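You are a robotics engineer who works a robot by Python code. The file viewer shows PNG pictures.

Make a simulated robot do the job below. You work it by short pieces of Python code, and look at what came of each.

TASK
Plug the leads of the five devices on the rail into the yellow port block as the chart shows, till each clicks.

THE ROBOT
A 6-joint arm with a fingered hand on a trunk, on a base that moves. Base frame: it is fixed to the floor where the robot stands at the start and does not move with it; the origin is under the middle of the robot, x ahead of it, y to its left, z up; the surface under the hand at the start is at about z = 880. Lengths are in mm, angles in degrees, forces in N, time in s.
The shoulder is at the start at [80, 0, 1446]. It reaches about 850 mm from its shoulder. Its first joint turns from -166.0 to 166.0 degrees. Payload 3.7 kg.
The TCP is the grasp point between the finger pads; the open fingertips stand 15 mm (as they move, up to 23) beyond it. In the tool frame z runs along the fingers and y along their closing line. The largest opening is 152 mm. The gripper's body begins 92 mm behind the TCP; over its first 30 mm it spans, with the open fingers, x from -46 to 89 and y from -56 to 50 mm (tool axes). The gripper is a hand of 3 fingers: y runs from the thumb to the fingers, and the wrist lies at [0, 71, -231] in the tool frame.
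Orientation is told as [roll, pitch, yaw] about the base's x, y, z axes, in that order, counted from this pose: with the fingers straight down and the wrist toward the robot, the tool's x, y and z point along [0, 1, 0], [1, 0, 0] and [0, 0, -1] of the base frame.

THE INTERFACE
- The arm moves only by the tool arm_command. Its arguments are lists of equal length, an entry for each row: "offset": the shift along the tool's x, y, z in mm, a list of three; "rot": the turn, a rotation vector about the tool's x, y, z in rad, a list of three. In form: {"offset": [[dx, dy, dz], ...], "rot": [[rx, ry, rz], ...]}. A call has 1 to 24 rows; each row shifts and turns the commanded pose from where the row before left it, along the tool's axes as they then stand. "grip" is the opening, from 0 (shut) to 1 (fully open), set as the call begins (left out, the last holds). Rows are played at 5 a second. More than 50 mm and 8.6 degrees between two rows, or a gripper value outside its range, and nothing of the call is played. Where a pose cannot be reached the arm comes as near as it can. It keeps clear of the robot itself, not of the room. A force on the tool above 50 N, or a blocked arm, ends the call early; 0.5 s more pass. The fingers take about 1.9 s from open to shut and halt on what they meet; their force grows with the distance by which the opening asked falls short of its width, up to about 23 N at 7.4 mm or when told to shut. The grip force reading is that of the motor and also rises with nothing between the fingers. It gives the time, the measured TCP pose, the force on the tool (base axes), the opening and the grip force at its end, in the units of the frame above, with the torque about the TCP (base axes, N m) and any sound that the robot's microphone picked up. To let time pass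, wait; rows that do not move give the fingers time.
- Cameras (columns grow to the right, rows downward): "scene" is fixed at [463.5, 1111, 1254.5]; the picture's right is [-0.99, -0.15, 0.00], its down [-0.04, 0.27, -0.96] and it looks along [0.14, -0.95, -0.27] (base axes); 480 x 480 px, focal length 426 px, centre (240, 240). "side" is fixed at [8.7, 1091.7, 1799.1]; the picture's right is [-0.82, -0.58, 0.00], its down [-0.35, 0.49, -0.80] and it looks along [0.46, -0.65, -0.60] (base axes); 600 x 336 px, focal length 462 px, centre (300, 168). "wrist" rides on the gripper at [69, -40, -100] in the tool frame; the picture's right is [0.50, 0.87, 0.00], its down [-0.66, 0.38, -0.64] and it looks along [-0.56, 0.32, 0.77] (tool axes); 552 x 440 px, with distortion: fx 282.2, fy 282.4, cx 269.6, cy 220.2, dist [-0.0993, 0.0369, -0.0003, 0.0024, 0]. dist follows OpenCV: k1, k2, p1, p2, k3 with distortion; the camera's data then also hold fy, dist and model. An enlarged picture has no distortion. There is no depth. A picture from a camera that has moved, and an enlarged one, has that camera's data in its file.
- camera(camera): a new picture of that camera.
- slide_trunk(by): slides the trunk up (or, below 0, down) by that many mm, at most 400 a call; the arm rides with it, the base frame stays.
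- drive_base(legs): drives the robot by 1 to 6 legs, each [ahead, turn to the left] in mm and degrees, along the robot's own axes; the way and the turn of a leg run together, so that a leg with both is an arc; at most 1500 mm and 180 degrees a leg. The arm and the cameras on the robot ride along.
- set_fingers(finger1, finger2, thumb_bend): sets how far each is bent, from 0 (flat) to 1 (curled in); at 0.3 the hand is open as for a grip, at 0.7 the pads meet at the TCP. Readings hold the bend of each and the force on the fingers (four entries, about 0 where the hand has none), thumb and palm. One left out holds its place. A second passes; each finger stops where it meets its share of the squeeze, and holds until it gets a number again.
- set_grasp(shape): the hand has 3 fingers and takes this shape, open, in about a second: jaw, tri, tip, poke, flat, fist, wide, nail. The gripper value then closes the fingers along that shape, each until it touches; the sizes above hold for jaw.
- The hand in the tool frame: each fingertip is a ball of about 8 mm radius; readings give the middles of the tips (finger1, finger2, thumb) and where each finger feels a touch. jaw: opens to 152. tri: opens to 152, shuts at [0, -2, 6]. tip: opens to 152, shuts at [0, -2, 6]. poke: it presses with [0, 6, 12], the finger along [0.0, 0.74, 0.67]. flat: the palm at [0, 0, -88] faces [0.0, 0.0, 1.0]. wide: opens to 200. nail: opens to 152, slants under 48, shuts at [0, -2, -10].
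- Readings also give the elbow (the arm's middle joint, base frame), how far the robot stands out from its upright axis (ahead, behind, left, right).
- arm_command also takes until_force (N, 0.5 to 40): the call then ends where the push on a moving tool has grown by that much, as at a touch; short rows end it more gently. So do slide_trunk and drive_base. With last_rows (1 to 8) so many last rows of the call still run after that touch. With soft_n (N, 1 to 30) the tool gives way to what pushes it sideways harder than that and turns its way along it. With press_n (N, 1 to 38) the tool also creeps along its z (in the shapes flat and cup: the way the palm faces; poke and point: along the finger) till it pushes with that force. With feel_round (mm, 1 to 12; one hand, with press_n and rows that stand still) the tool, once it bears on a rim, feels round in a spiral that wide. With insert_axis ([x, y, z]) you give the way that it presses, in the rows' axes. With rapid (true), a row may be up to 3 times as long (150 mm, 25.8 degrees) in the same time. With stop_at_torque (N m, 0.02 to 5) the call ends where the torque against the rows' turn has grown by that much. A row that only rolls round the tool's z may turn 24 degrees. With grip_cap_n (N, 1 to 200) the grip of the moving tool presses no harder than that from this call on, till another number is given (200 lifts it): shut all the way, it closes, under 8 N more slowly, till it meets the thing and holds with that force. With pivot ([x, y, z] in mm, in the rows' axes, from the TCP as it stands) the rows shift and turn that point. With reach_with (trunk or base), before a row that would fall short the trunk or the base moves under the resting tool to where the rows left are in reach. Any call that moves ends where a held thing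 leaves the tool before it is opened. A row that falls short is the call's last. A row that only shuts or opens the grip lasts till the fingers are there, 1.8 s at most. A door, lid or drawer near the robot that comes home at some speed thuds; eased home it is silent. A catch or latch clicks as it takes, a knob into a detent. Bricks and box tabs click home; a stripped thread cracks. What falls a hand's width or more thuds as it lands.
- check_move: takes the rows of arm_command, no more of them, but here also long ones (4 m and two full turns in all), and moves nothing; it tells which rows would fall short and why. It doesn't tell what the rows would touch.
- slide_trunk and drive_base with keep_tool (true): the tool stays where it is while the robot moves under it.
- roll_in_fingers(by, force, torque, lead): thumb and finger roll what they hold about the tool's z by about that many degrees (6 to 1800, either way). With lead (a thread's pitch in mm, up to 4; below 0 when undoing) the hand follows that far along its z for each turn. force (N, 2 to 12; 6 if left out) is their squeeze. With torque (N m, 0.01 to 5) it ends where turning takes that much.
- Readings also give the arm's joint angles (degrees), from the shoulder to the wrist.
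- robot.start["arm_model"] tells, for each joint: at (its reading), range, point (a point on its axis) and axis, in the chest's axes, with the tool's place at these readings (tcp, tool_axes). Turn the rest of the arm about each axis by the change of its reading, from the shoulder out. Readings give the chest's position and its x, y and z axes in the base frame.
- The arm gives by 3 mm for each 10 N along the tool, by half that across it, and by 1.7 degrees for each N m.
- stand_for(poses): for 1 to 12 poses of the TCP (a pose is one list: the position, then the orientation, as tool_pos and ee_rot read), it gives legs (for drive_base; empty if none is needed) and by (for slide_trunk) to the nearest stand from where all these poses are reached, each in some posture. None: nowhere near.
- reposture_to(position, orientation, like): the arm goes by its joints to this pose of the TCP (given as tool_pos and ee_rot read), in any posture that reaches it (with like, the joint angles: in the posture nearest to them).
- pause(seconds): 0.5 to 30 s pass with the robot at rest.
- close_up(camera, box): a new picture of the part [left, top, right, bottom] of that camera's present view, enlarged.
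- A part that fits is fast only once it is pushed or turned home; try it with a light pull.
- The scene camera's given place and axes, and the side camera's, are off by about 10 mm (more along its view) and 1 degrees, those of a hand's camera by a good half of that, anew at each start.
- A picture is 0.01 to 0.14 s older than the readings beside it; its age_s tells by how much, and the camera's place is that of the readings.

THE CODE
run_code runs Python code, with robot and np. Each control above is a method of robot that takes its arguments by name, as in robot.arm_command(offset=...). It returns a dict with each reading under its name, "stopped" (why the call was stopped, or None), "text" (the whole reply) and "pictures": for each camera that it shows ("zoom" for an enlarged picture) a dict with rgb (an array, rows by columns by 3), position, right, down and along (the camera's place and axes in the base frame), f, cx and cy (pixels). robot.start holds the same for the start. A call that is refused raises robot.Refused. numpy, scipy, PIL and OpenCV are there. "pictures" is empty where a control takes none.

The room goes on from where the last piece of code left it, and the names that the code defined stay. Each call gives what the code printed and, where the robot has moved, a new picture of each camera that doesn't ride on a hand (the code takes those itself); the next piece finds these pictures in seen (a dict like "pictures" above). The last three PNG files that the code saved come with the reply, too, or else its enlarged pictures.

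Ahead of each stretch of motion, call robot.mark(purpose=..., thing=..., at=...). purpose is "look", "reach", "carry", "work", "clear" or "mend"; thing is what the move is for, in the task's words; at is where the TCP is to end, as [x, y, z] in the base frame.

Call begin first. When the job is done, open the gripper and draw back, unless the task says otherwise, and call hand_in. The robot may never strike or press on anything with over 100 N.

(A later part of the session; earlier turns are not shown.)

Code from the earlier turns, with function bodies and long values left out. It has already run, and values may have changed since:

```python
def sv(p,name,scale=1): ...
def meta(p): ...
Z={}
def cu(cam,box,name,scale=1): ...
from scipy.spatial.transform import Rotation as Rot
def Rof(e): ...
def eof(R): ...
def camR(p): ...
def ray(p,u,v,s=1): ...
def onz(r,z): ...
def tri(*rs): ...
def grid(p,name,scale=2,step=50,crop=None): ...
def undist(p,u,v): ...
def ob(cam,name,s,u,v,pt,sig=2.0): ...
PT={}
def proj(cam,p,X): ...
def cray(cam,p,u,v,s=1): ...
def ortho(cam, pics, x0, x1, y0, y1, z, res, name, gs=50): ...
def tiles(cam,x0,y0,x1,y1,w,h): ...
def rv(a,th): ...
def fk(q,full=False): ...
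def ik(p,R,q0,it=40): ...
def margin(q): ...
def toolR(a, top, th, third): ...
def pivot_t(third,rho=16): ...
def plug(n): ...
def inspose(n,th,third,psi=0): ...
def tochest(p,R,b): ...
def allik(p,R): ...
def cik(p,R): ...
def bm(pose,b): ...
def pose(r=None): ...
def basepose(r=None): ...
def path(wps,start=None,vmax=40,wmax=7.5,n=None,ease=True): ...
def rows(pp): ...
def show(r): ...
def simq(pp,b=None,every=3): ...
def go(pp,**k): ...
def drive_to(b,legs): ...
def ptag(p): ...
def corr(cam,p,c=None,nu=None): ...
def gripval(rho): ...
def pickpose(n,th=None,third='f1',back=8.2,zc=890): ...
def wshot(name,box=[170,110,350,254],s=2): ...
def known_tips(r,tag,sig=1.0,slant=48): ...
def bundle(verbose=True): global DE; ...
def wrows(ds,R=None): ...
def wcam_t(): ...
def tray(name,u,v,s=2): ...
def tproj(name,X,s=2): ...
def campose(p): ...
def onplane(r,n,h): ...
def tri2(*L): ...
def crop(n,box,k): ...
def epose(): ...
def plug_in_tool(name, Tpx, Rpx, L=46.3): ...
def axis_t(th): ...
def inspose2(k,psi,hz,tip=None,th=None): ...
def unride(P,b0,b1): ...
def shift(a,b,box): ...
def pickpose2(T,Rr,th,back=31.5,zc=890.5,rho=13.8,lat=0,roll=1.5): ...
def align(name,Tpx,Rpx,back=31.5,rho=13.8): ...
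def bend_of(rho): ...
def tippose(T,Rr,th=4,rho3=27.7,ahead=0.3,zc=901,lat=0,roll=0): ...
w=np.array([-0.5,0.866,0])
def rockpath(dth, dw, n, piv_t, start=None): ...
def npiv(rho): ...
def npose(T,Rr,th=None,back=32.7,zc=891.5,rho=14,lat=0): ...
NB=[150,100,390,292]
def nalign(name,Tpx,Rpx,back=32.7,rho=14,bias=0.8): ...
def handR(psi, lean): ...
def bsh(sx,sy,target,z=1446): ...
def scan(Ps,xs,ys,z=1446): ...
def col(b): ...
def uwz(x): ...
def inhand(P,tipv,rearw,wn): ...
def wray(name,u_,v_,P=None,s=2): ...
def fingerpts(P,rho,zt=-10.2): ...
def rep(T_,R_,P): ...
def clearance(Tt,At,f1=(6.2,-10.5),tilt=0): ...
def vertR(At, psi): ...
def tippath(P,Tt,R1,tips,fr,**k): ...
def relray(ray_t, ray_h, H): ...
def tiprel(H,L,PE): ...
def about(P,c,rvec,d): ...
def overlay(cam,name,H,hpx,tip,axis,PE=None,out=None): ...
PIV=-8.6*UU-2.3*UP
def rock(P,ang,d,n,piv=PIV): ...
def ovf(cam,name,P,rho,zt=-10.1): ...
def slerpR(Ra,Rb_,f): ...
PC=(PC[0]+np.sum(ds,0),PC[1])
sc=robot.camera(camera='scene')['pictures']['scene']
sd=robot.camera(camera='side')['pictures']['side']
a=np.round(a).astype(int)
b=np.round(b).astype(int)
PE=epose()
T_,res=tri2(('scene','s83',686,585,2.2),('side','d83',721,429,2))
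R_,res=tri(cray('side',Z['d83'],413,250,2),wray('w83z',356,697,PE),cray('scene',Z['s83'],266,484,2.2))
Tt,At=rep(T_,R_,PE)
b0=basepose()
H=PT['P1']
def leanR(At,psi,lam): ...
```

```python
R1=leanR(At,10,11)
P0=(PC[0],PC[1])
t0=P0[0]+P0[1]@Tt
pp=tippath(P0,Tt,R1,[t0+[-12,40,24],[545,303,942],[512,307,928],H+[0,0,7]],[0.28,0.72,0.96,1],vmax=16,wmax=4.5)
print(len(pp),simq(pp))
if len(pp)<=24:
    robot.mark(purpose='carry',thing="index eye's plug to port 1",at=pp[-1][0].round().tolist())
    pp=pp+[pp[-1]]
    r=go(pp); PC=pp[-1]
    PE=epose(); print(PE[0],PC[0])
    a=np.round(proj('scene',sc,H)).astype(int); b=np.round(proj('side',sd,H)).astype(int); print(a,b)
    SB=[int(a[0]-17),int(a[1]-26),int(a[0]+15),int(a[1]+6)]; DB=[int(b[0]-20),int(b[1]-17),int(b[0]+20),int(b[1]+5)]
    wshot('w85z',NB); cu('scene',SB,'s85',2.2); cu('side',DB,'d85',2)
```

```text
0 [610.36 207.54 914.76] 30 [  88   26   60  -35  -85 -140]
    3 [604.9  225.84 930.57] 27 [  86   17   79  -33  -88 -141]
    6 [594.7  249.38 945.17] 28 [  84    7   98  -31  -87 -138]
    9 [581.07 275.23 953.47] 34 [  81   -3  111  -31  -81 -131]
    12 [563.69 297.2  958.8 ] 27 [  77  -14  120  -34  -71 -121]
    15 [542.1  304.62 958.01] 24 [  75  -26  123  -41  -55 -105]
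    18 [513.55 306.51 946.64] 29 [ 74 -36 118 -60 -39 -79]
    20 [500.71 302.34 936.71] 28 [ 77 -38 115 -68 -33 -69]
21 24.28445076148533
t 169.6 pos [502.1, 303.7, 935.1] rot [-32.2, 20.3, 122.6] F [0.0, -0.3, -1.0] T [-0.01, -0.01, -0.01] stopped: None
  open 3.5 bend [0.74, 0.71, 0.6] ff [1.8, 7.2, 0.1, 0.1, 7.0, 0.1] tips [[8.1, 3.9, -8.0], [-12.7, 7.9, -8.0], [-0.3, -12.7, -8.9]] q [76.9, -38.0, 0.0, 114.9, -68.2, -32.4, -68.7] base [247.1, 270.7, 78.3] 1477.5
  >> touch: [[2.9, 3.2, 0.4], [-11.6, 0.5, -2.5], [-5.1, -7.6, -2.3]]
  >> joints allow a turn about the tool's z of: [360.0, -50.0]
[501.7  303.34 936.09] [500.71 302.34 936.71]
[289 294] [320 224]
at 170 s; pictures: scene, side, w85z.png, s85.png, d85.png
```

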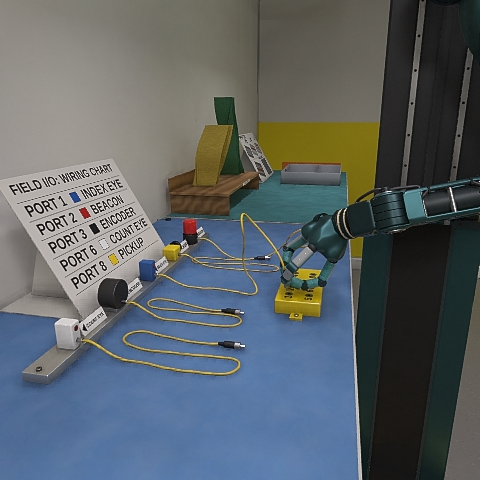

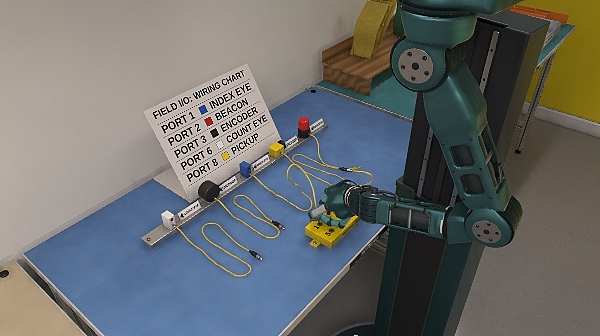

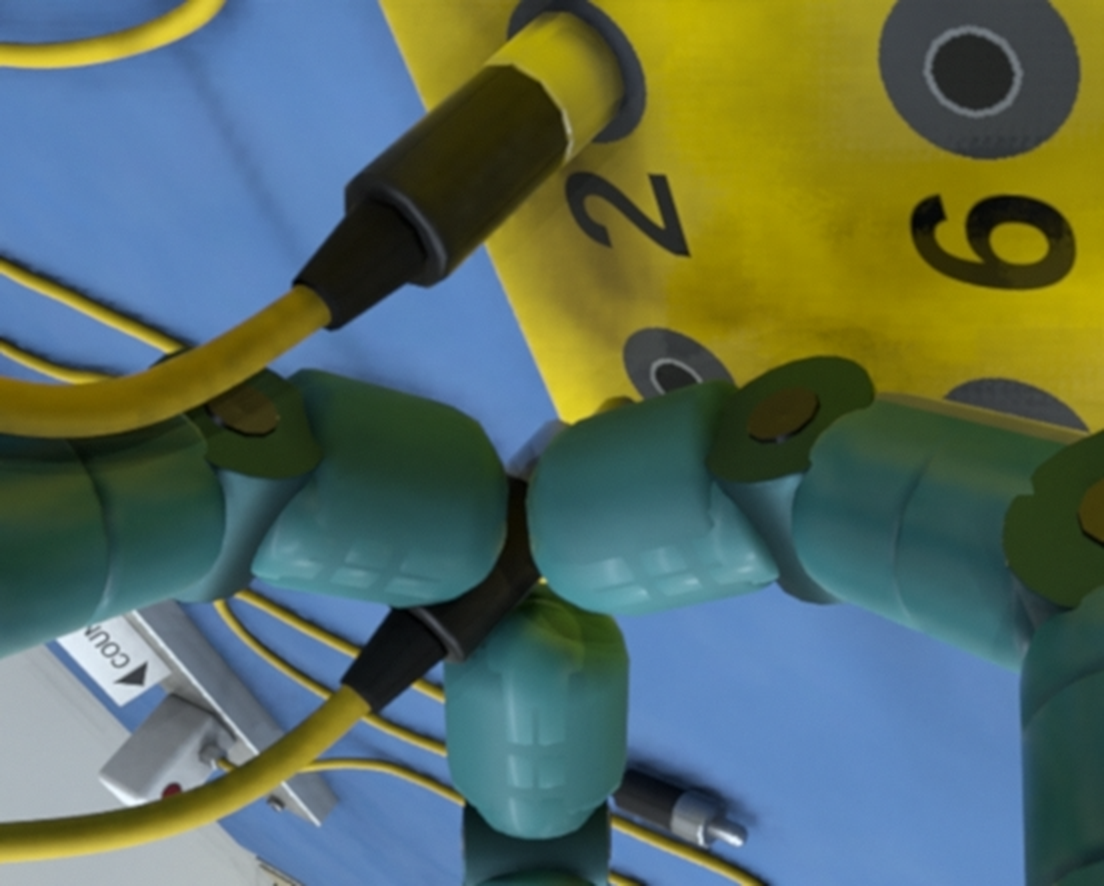

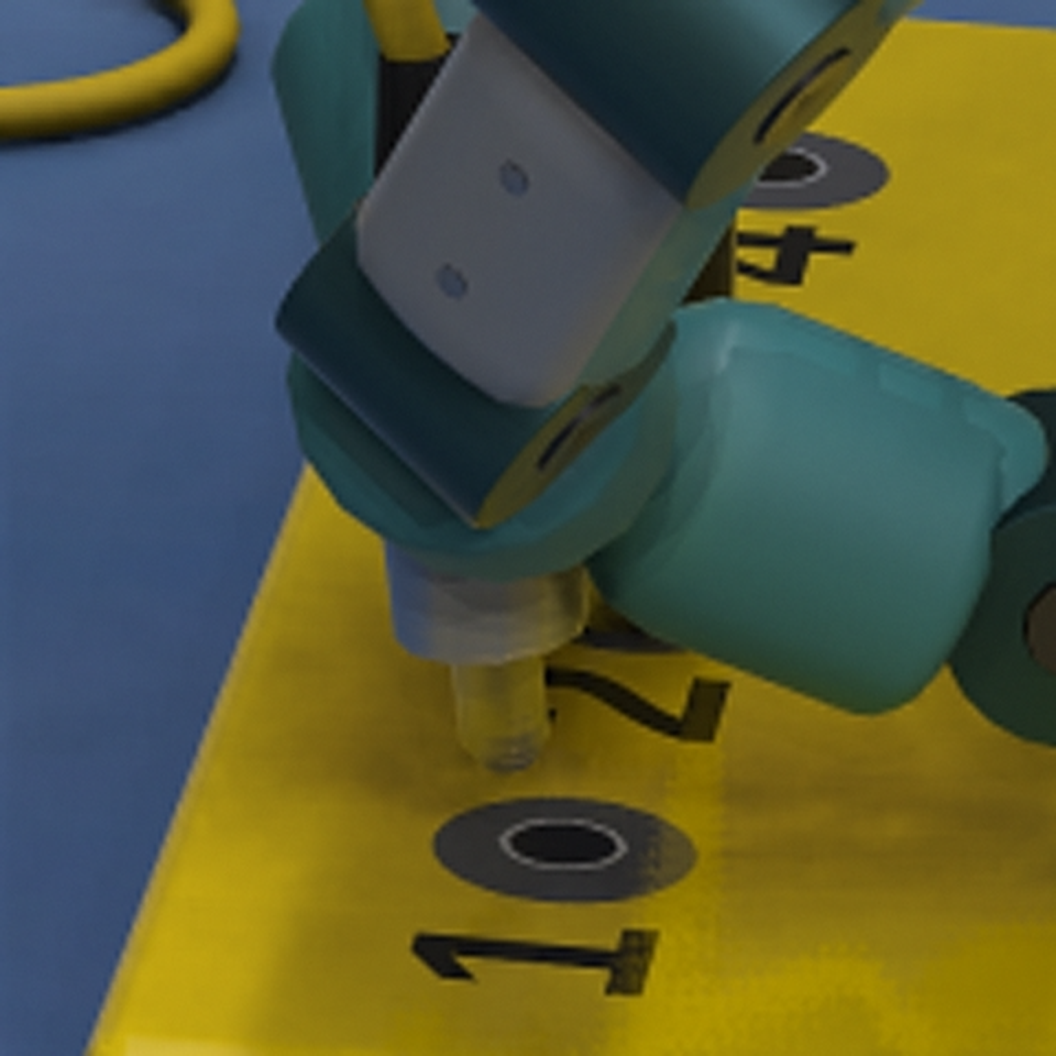

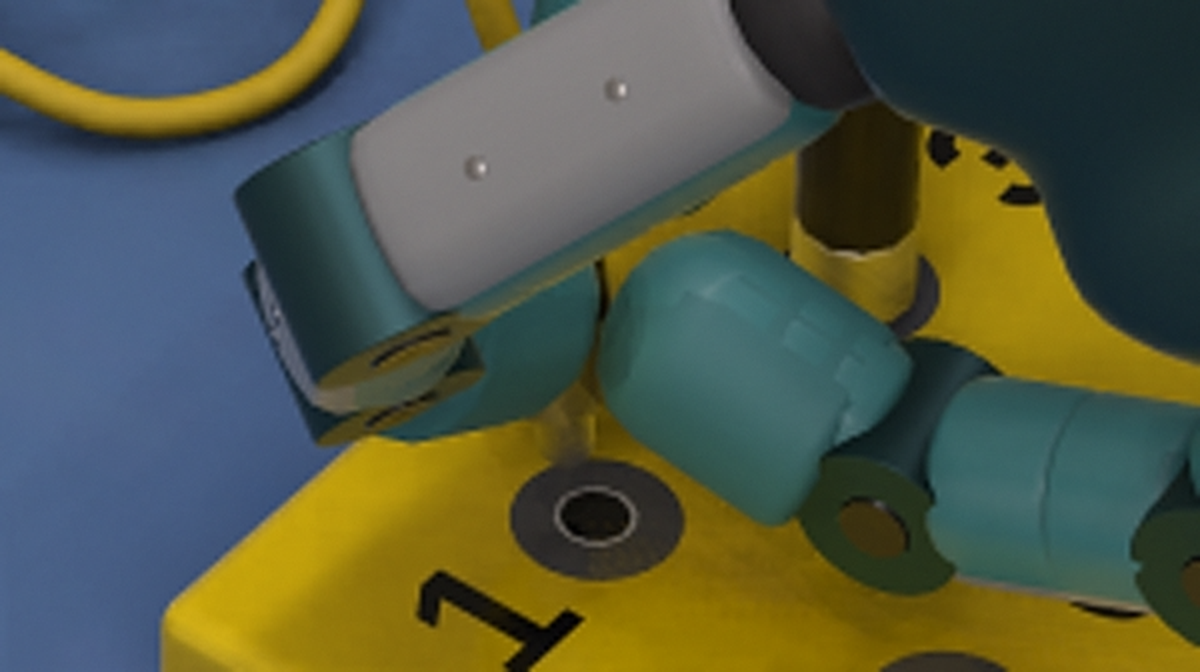

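```python
d=tiprel(H,[('scene','s85',(508,764),(564,844)),('side','d85',(568,457),(596,516))],PE)
# wrist check
print(tproj('w85z',(H-PE[0])@PE[1]), tproj('w85z',(H+d-PE[0])@PE[1]))
Tn=PE[1].T@(H+d-PE[0]); print(uwz(Tn),uwz(Tt))
wshot('w86z',[250,160,330,224]); 
cu('scene',[282,284,296,298],'s86',2.2); cu('side',[312,218,328,227],'d86',2)
```

```text
tip-hole [ 3.63 -0.66  4.84] res [0.08 0.08]
[684.1  365.97] [636.06 385.72]
[12.02 -0.23 17.05] [12.95  1.67 14.28]
at 170 s; pictures: w86z.png, s86.png, d86.png
```

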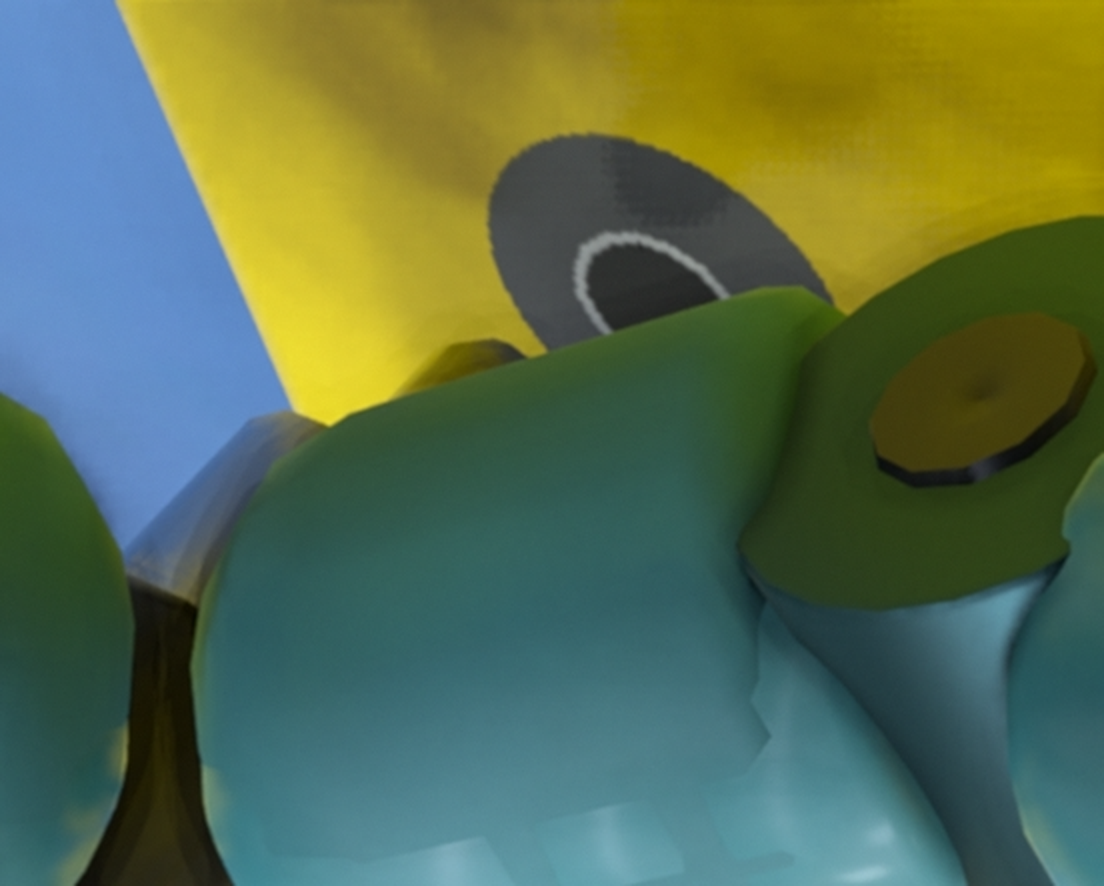

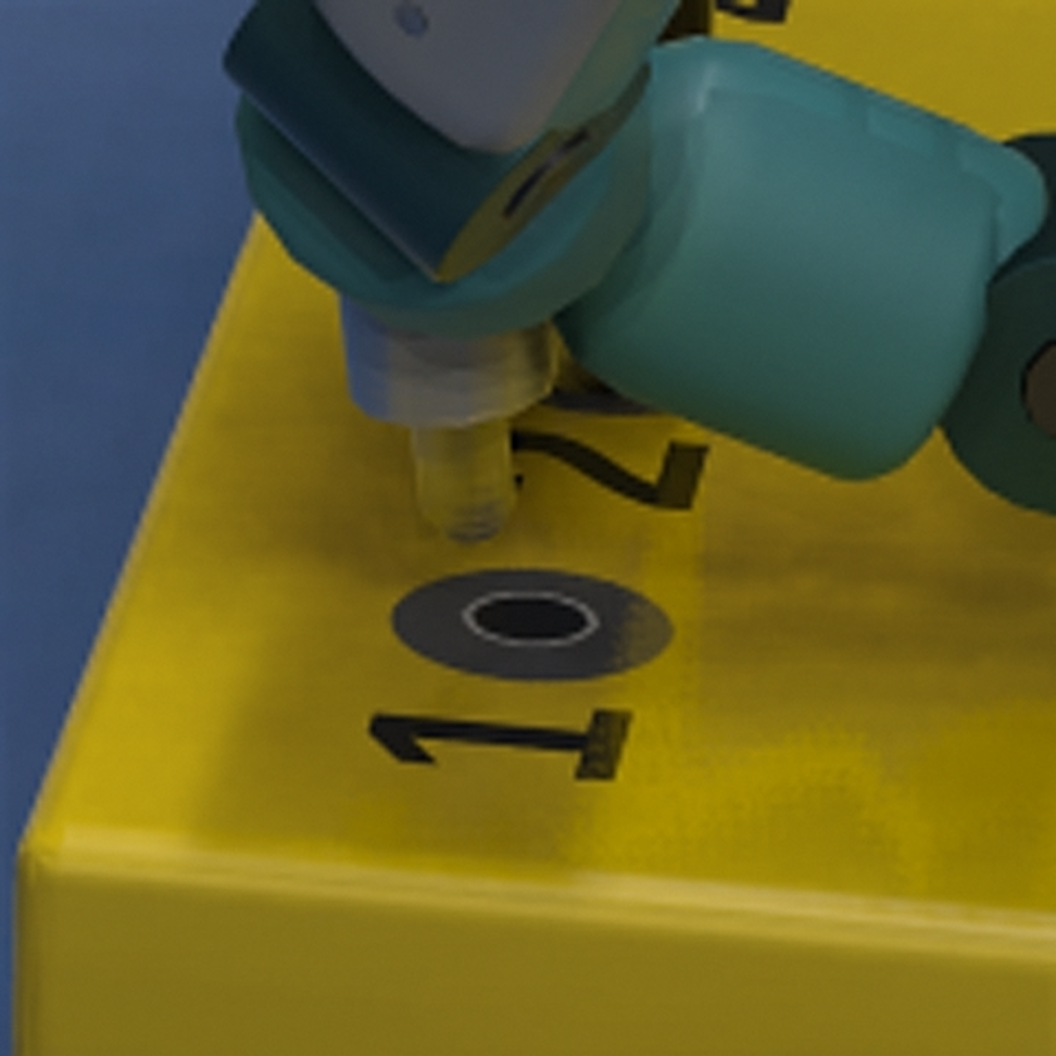

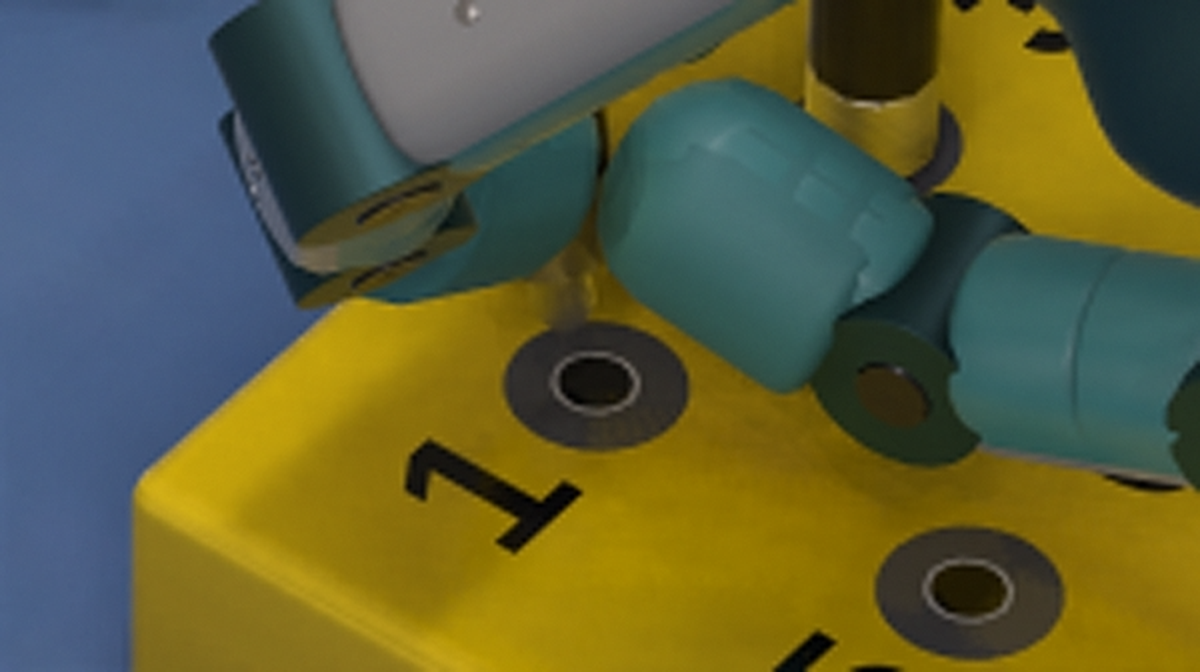

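```python
robot.mark(purpose='carry',thing="index eye's plug into port 1",at=(PE[0]+[-3.6,0.7,-6.8]).round().tolist())
ds=[[-1.3,0.25,-0.6],[-1.5,0.3,-1.0],[-0.8,0.1,-1.2],[0,0,-1.2],[0,0,-1.1],[0,0,-1.0],[0,0,-0.7],[0,0,0]]
r=show(robot.arm_command(**wrows(ds,PC[1]),until_force=4))
PC=(PC[0]+np.sum(ds,0),PC[1]); PE=epose(); print(PE[0],PC[0])
wshot('w87z',NB); cu('scene',[276,272,306,302],'s87',2.2); cu('side',[308,214,334,229],'d87',2)
```

```text
t 171.8 pos [496.6, 301.4, 929.6] rot [-32.0, 20.3, 122.5] F [-2.5, -0.1, 2.2] T [-0.04, 0.03, -0.02] stopped: None
  open 3.4 bend [0.74, 0.72, 0.6] ff [7.1, 6.8, 0.0, 0.0, 6.1, 0.0] tips [[6.9, 4.1, -7.4], [-12.7, 7.9, -8.0], [-0.3, -12.7, -8.9]] q [75.3, -38.3, 0.0, 113.6, -70.8, -33.4, -65.3] base [247.1, 270.7, 78.3] 1478.0
  >> touch: [[2.2, 3.3, -0.2], [-11.5, 0.9, -2.7], [-4.8, -7.9, -1.9]]
  >> joints allow a turn about the tool's z of: [330.0, -10.0]
[497.13 302.75 930.36] [497.11 302.99 929.91]
at 172 s; pictures: scene, side, w87z.png, s87.png, d87.png
```

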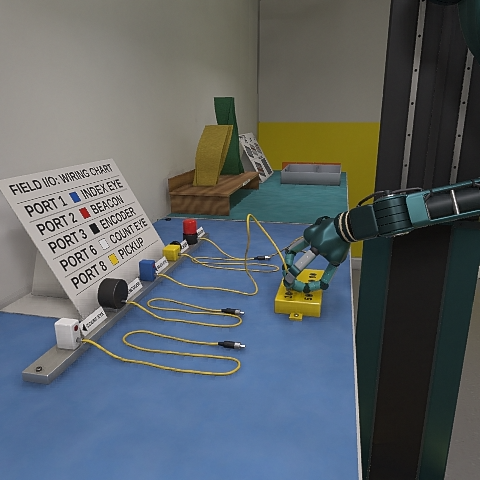

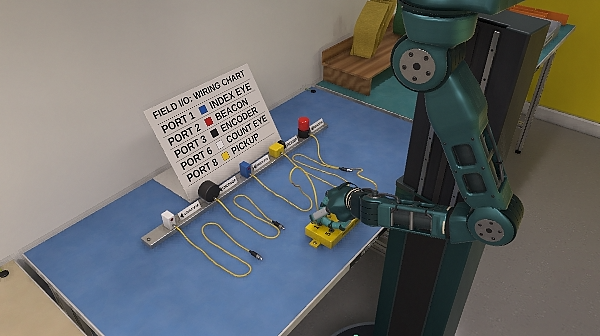

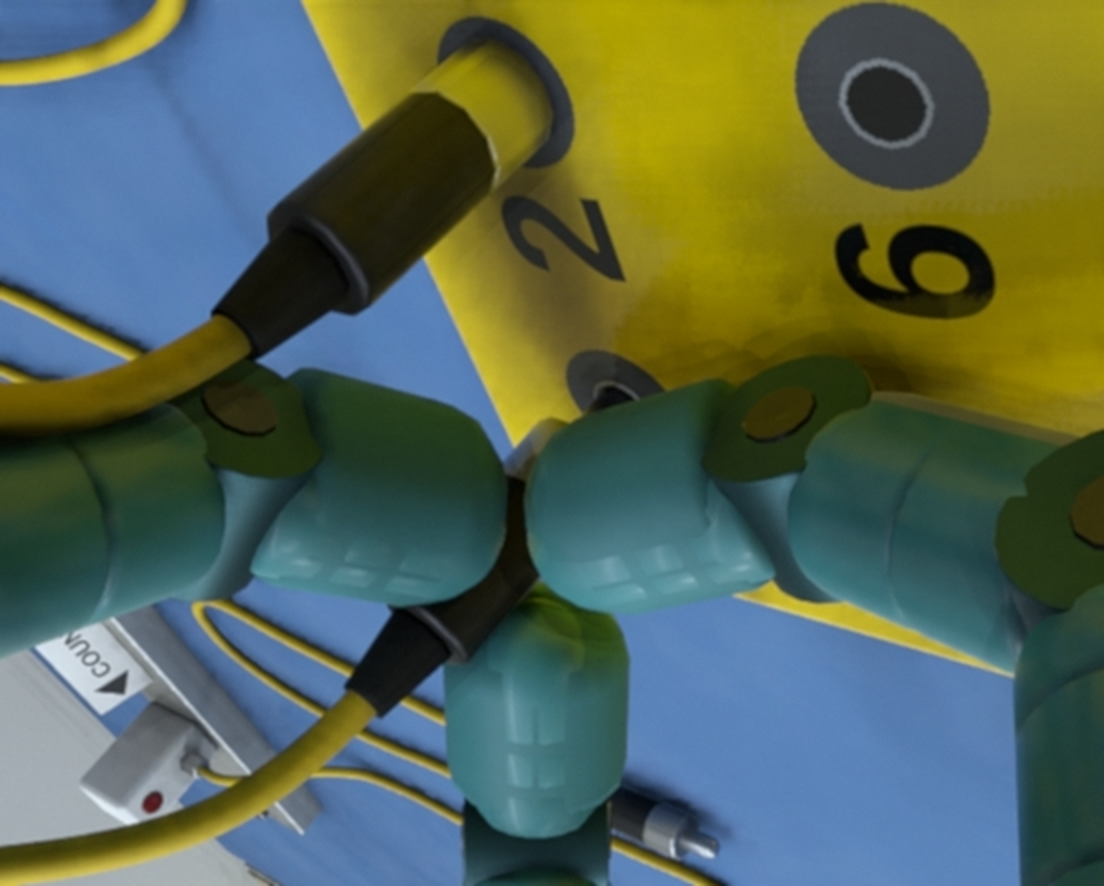

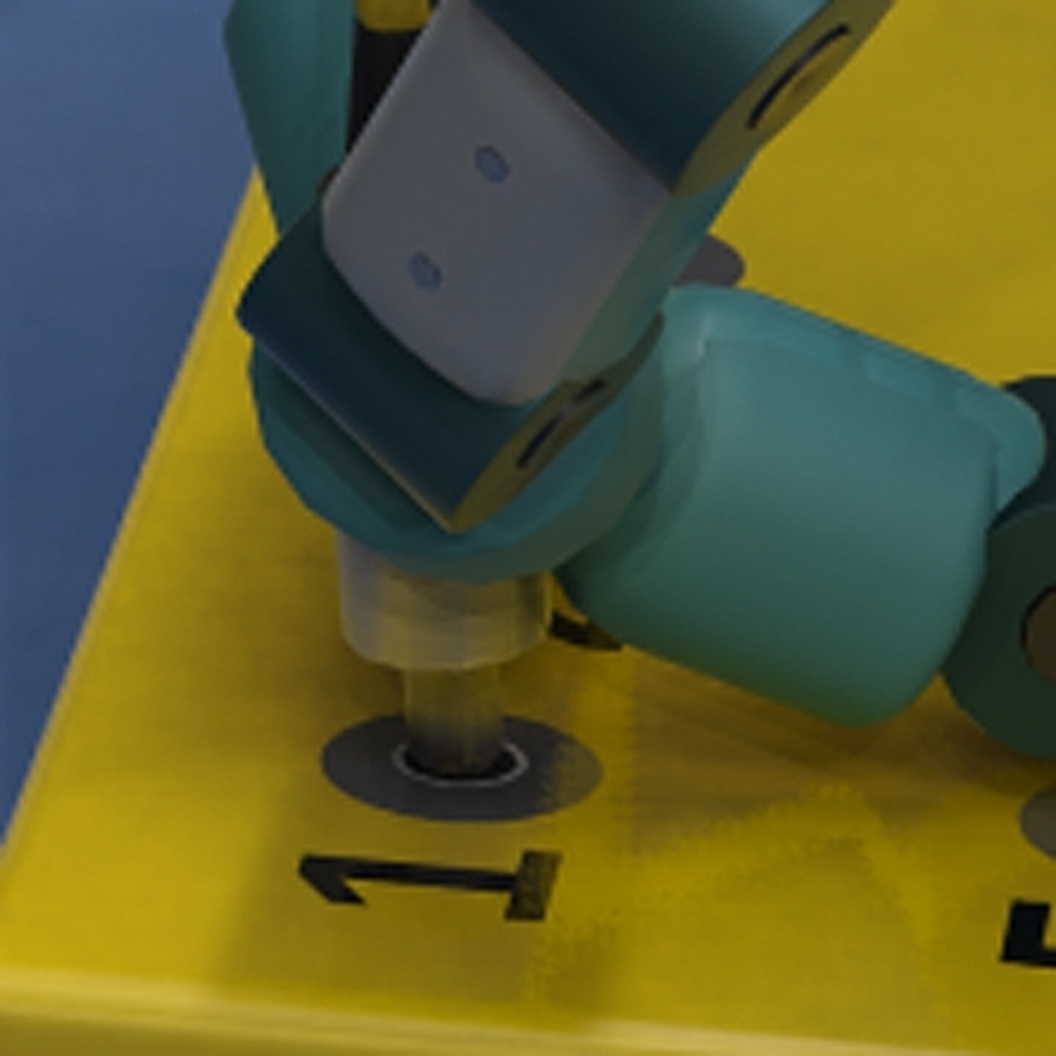

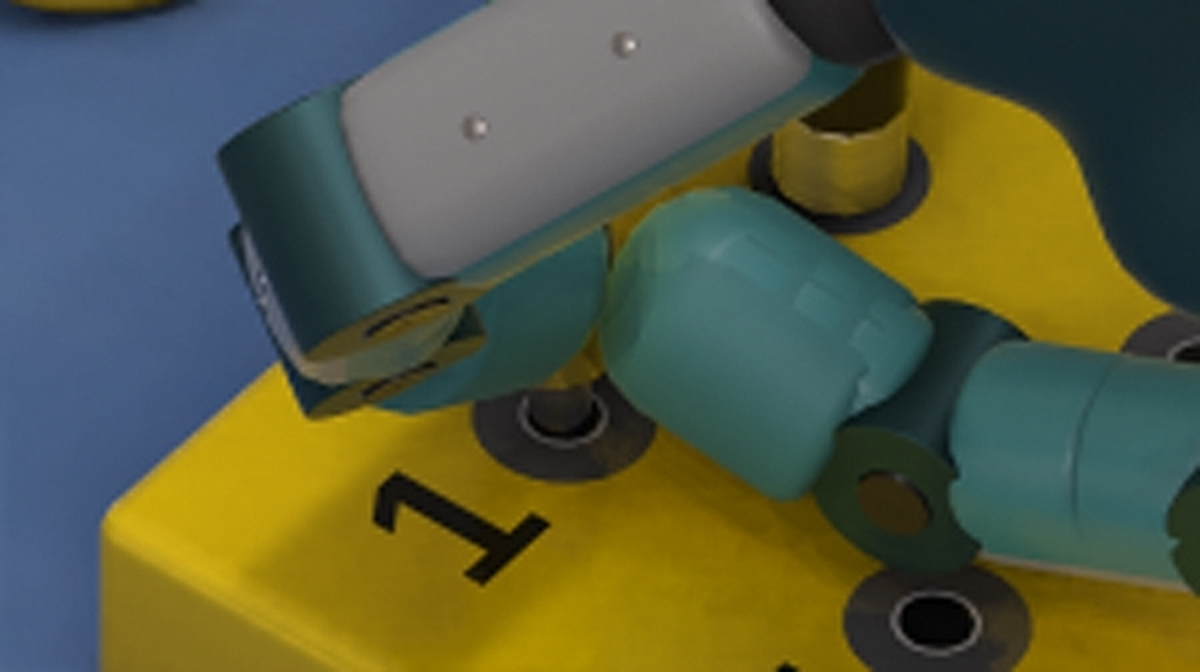

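```python
P=PC; c=P[0]+P[1]@PIV; ax=P[1]@w; ax[2]=0; ax/=np.linalg.norm(ax)
sg=1 if about(P,c,ax*5,[0,0,0])[1][2,2]<P[1][2,2] else -1
print(sg,c)
steps=[(1,0,-0.6),(2.5,-0.1,-1.5),(4.5,-0.3,-2.4),(7,-0.7,-3.1),(10,-1.2,-3.5),(13,-1.7,-3.8),(15,-2.0,-4.0),(15,-2.0,-4.0)]
pp=[P]+[about(P,c,sg*ax*a_,[dx,0.15*dx,dz]) for a_,dx,dz in steps]
robot.mark(purpose='work',thing="index eye's plug into port 1",at=pp[-1][0].round().tolist())
r=go(pp,until_force=6)
PC=pp[-1]; PE=epose(); print(PE[0],PC[0])
wshot('w88z',NB); cu('scene',[272,264,310,302],'s88',2.2); cu('side',[304,209,338,228],'d88',2)
```

```text
1 [502.45 304.02 936.97]
t 173.9 pos [495.1, 302.8, 927.6] rot [-18.3, 13.7, 126.2] F [2.1, -0.1, 2.9] T [0.03, -0.04, 0.05] stopped: None
  open 7.8 bend [0.71, 0.72, 0.6] ff [0.0, 7.9, 0.0, 0.0, 8.3, 0.0] tips [[11.1, 6.2, -2.8], [-13.1, 6.7, -9.6], [-0.3, -12.7, -8.9]] q [73.0, -32.8, 0.0, 119.7, -47.1, -49.8, -97.0] base [247.1, 270.7, 78.3] 1479.0
  >> touch: [-, [-11.2, 1.1, -4.1], [-4.8, -7.9, -3.4]]
  >> joints allow a turn about the tool's z of: [100.0, -20.0]
[495.03 303.03 927.43] [493.49 302.48 927.56]
at 174 s; pictures: scene, side, w88z.png, s88.png, d88.png
```

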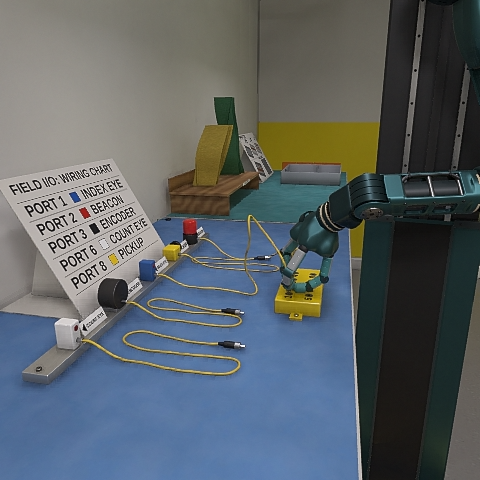

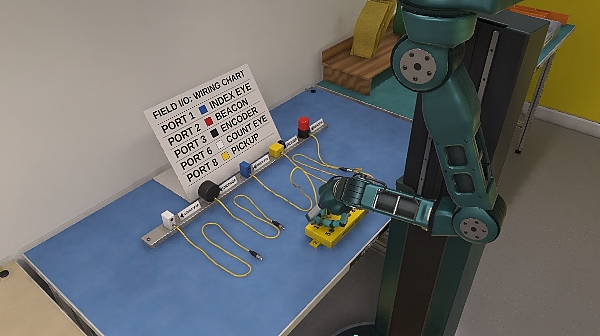

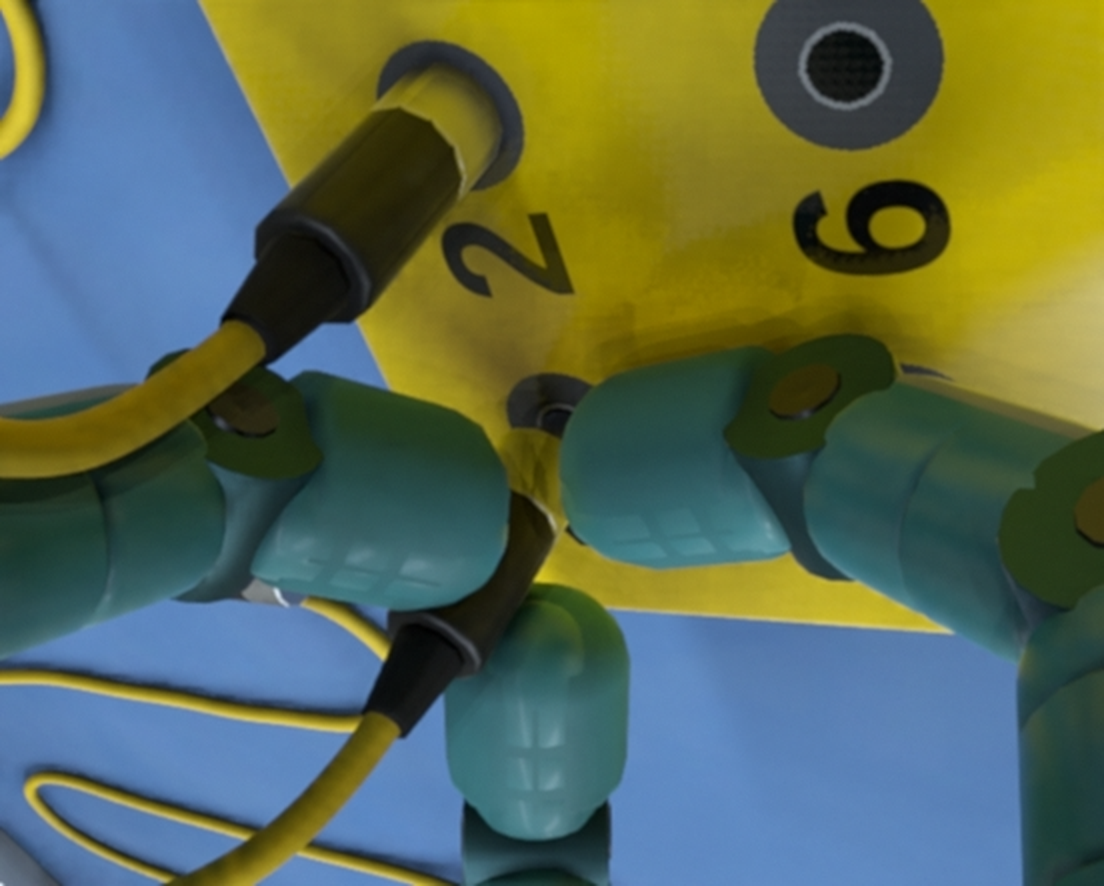

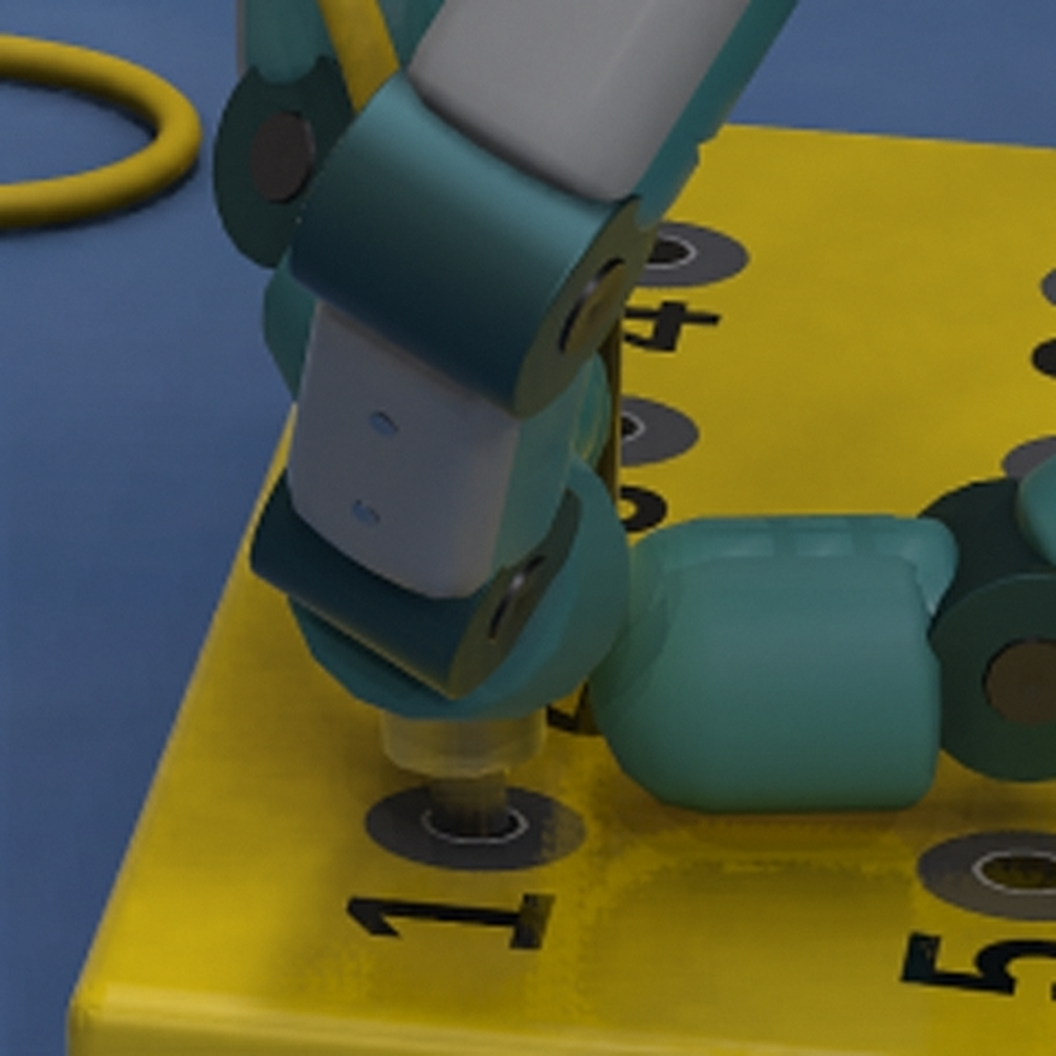

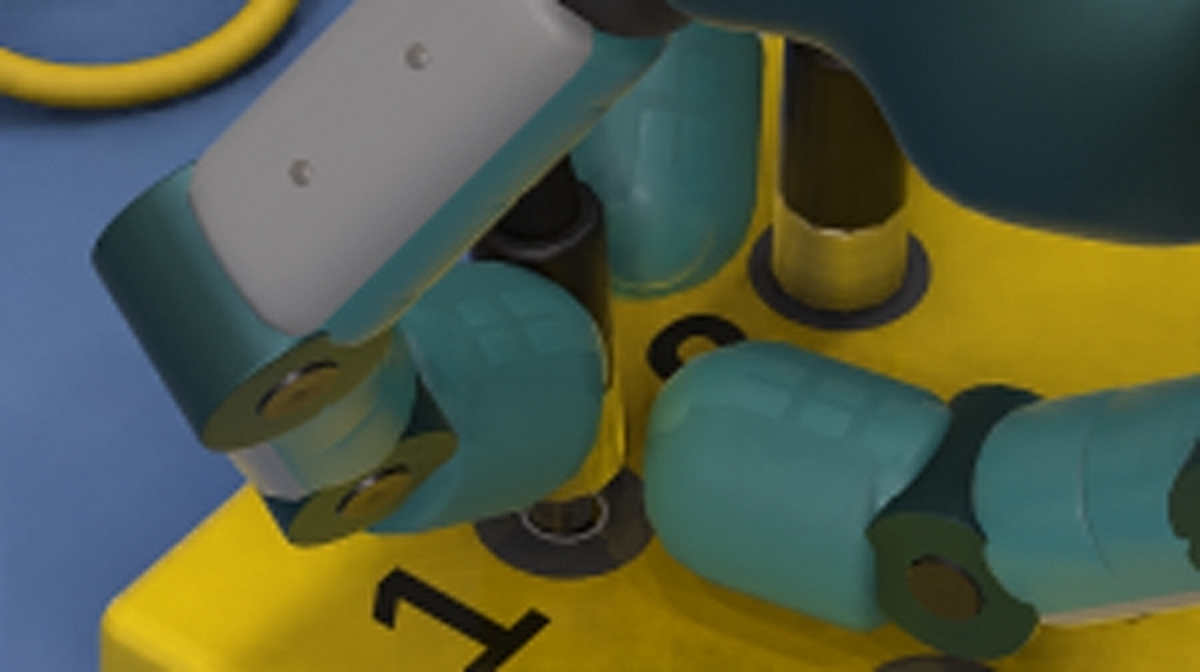

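```python
P=PC; Ru=handR(10,0); pt=np.array([H[0]+2.0,H[1],934.5])
pp=[P,P]+path([(pt,Ru)],start=P,vmax=4,wmax=4.5)[1:]; pp.append(pp[-1])
print(len(pp),simq(pp))
robot.mark(purpose='work',thing="index eye's plug into port 1",at=pt.round().tolist())
r=go(pp,grip=gripval(20))
PC=pp[-1]; PE=epose(); print(PE[0],PC[0])
wshot('w89z',NB); cu('scene',[268,258,312,302],'s89',2.2); cu('side',[300,204,342,228],'d89',2)
```

```text
0 [493.49 302.48 927.56] 27 [ 74 -33 120 -46 -49 -98]
    3 [494.9  302.55 928.86] 26 [  74  -30  121  -41  -54 -106]
    6 [498.45 302.71 932.11] 25 [  75  -23  122  -34  -68 -120]
    9 [501.05 302.84 934.5 ] 27 [  76  -17  120  -32  -78 -127]
    10 [501.05 302.84 934.5 ] 27 [  76  -17  120  -32  -78 -127]
11 25.319370214452377
t 177.0 pos [501.8, 303.8, 933.3] rot [0.3, 0.0, 129.7] F [0.5, 0.7, -0.2] T [0.02, -0.02, -0.01] stopped: None
  open 23.8 bend [0.69, 0.69, 0.56] ff [0.0, 0.0, 0.0, 0.1, 0.1, 0.0] tips [[18.2, 10.0, -8.8], [-17.7, 10.6, -9.7], [-0.5, -19.8, -9.9]] q [75.0, -17.1, 0.0, 119.5, -32.1, -78.1, -126.7] base [247.1, 270.7, 78.3] 1479.0
  >> joints allow a turn about the tool's z of: [50.0, -30.0]
[501.83 303.32 933.37] [501.05 302.84 934.5 ]
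at 177 s; pictures: scene, side, w89z.png, s89.png, d89.png
```

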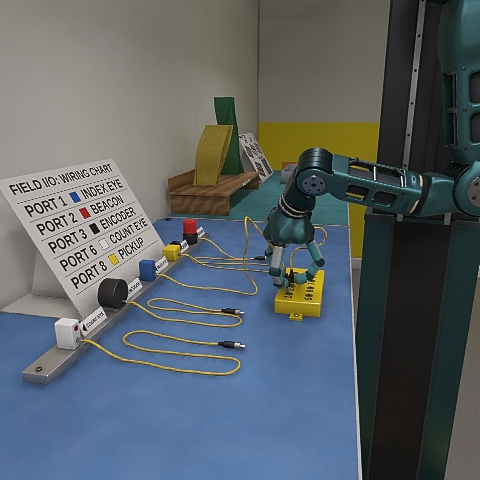

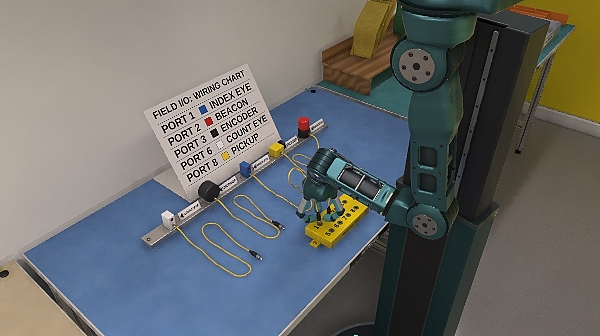

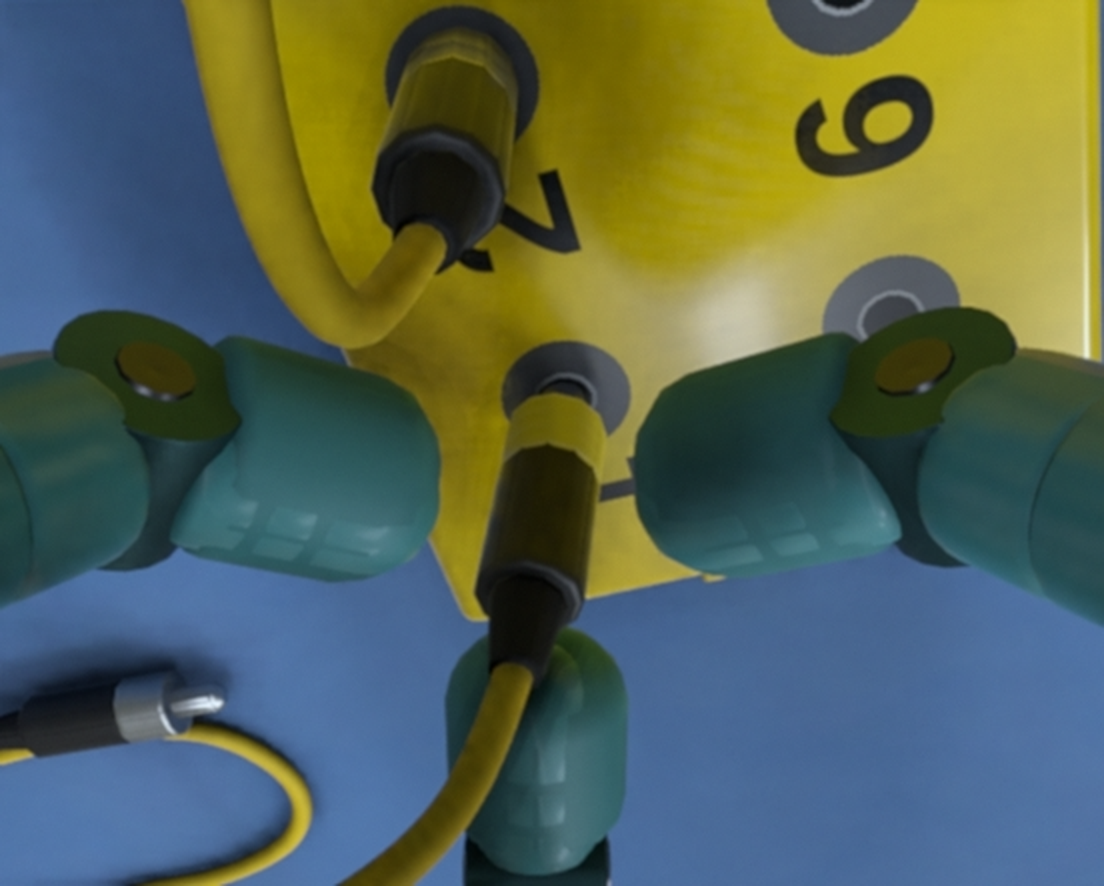

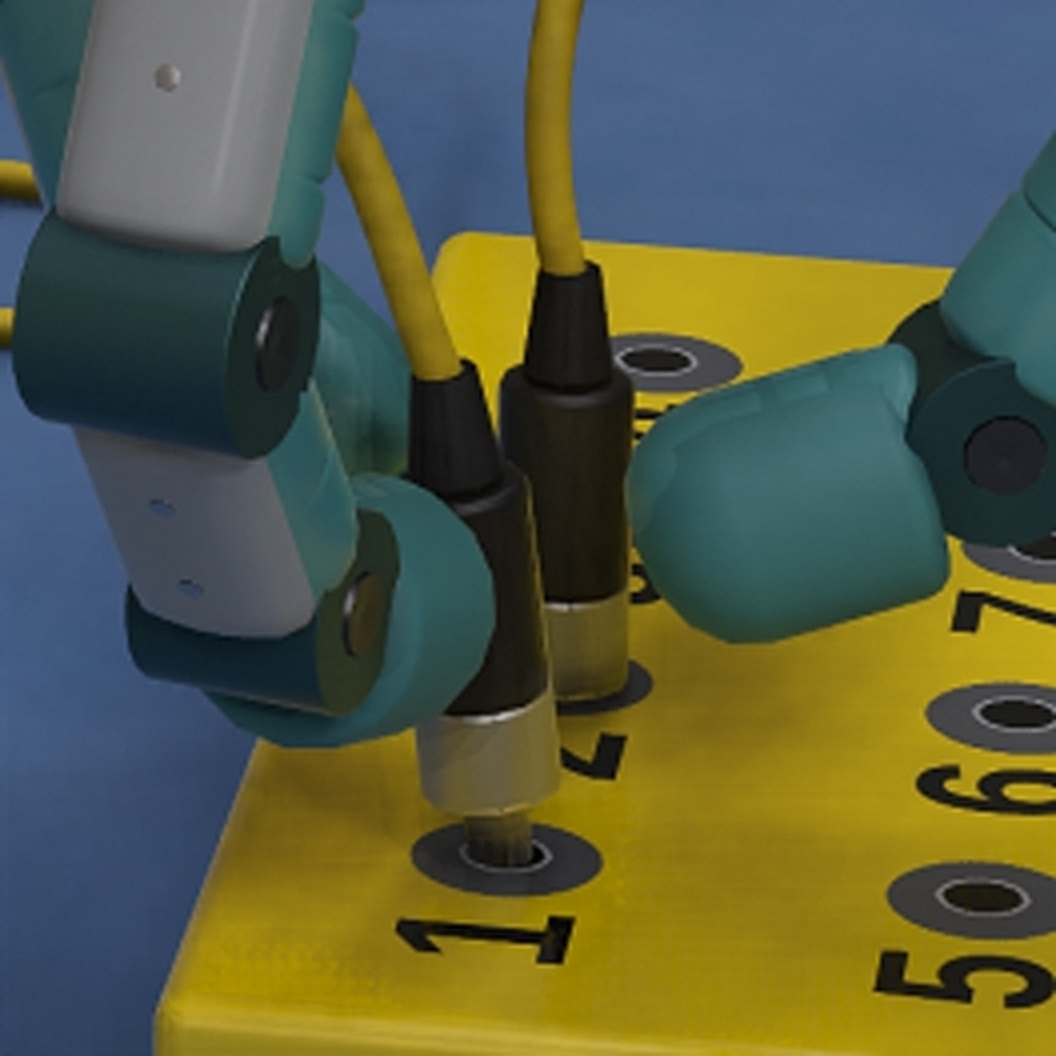

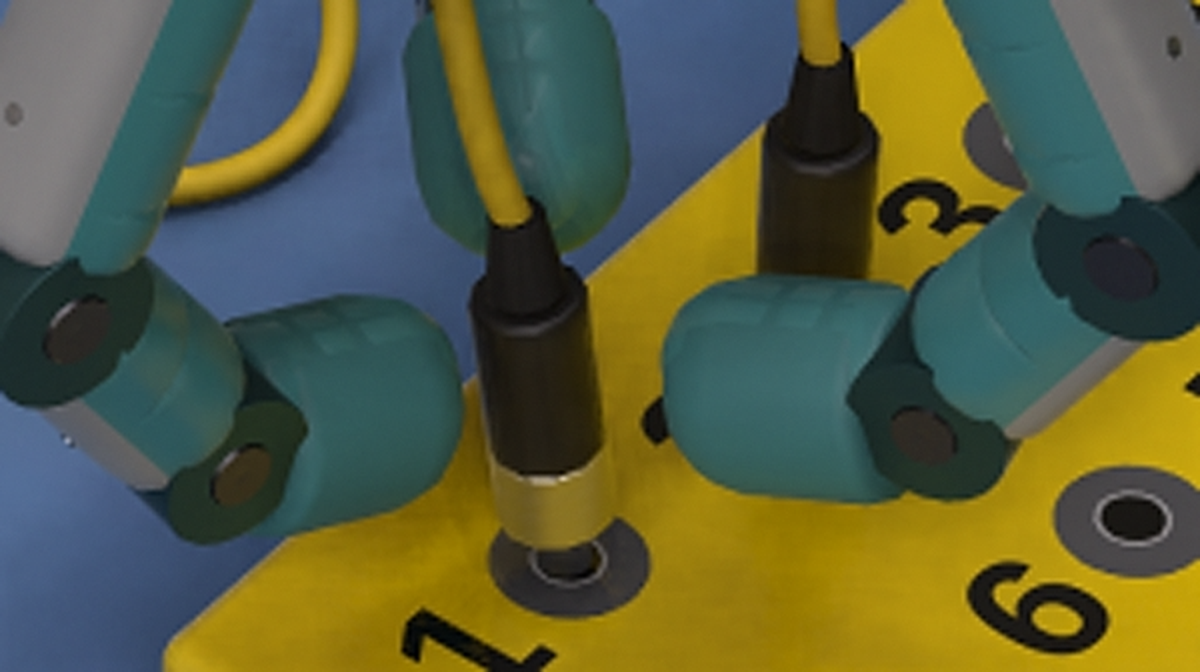

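```python
d=tiprel(H,[('scene','s89',(443,368),(506,857)),('side','d89',(516,212),(569,562)),('wrist','w89z',(517,672),(567,398))],PE)
print('wrist hole', onz(wray('w89z',567,398,PE),H[2])-H)
# centre of the three tips, as the cameras see it
tp=np.array(r['fingertips']); print(tp.mean(0))
ovf('scene','s89',PE,20,-9.6); ovf('side','d89',PE,20,-9.6)
print(PE[1]@np.array([0.6,1.04,0]))
```

```text
tip-hole [ 6.45  1.24 43.87] res [0.15 0.31 0.23]
wrist hole [0.21 0.64 0.  ]
[ 0.    0.27 -9.47]
[-1.13  0.42  0.  ]
at 177 s; pictures: ov_scene.png, ov_side.png
```

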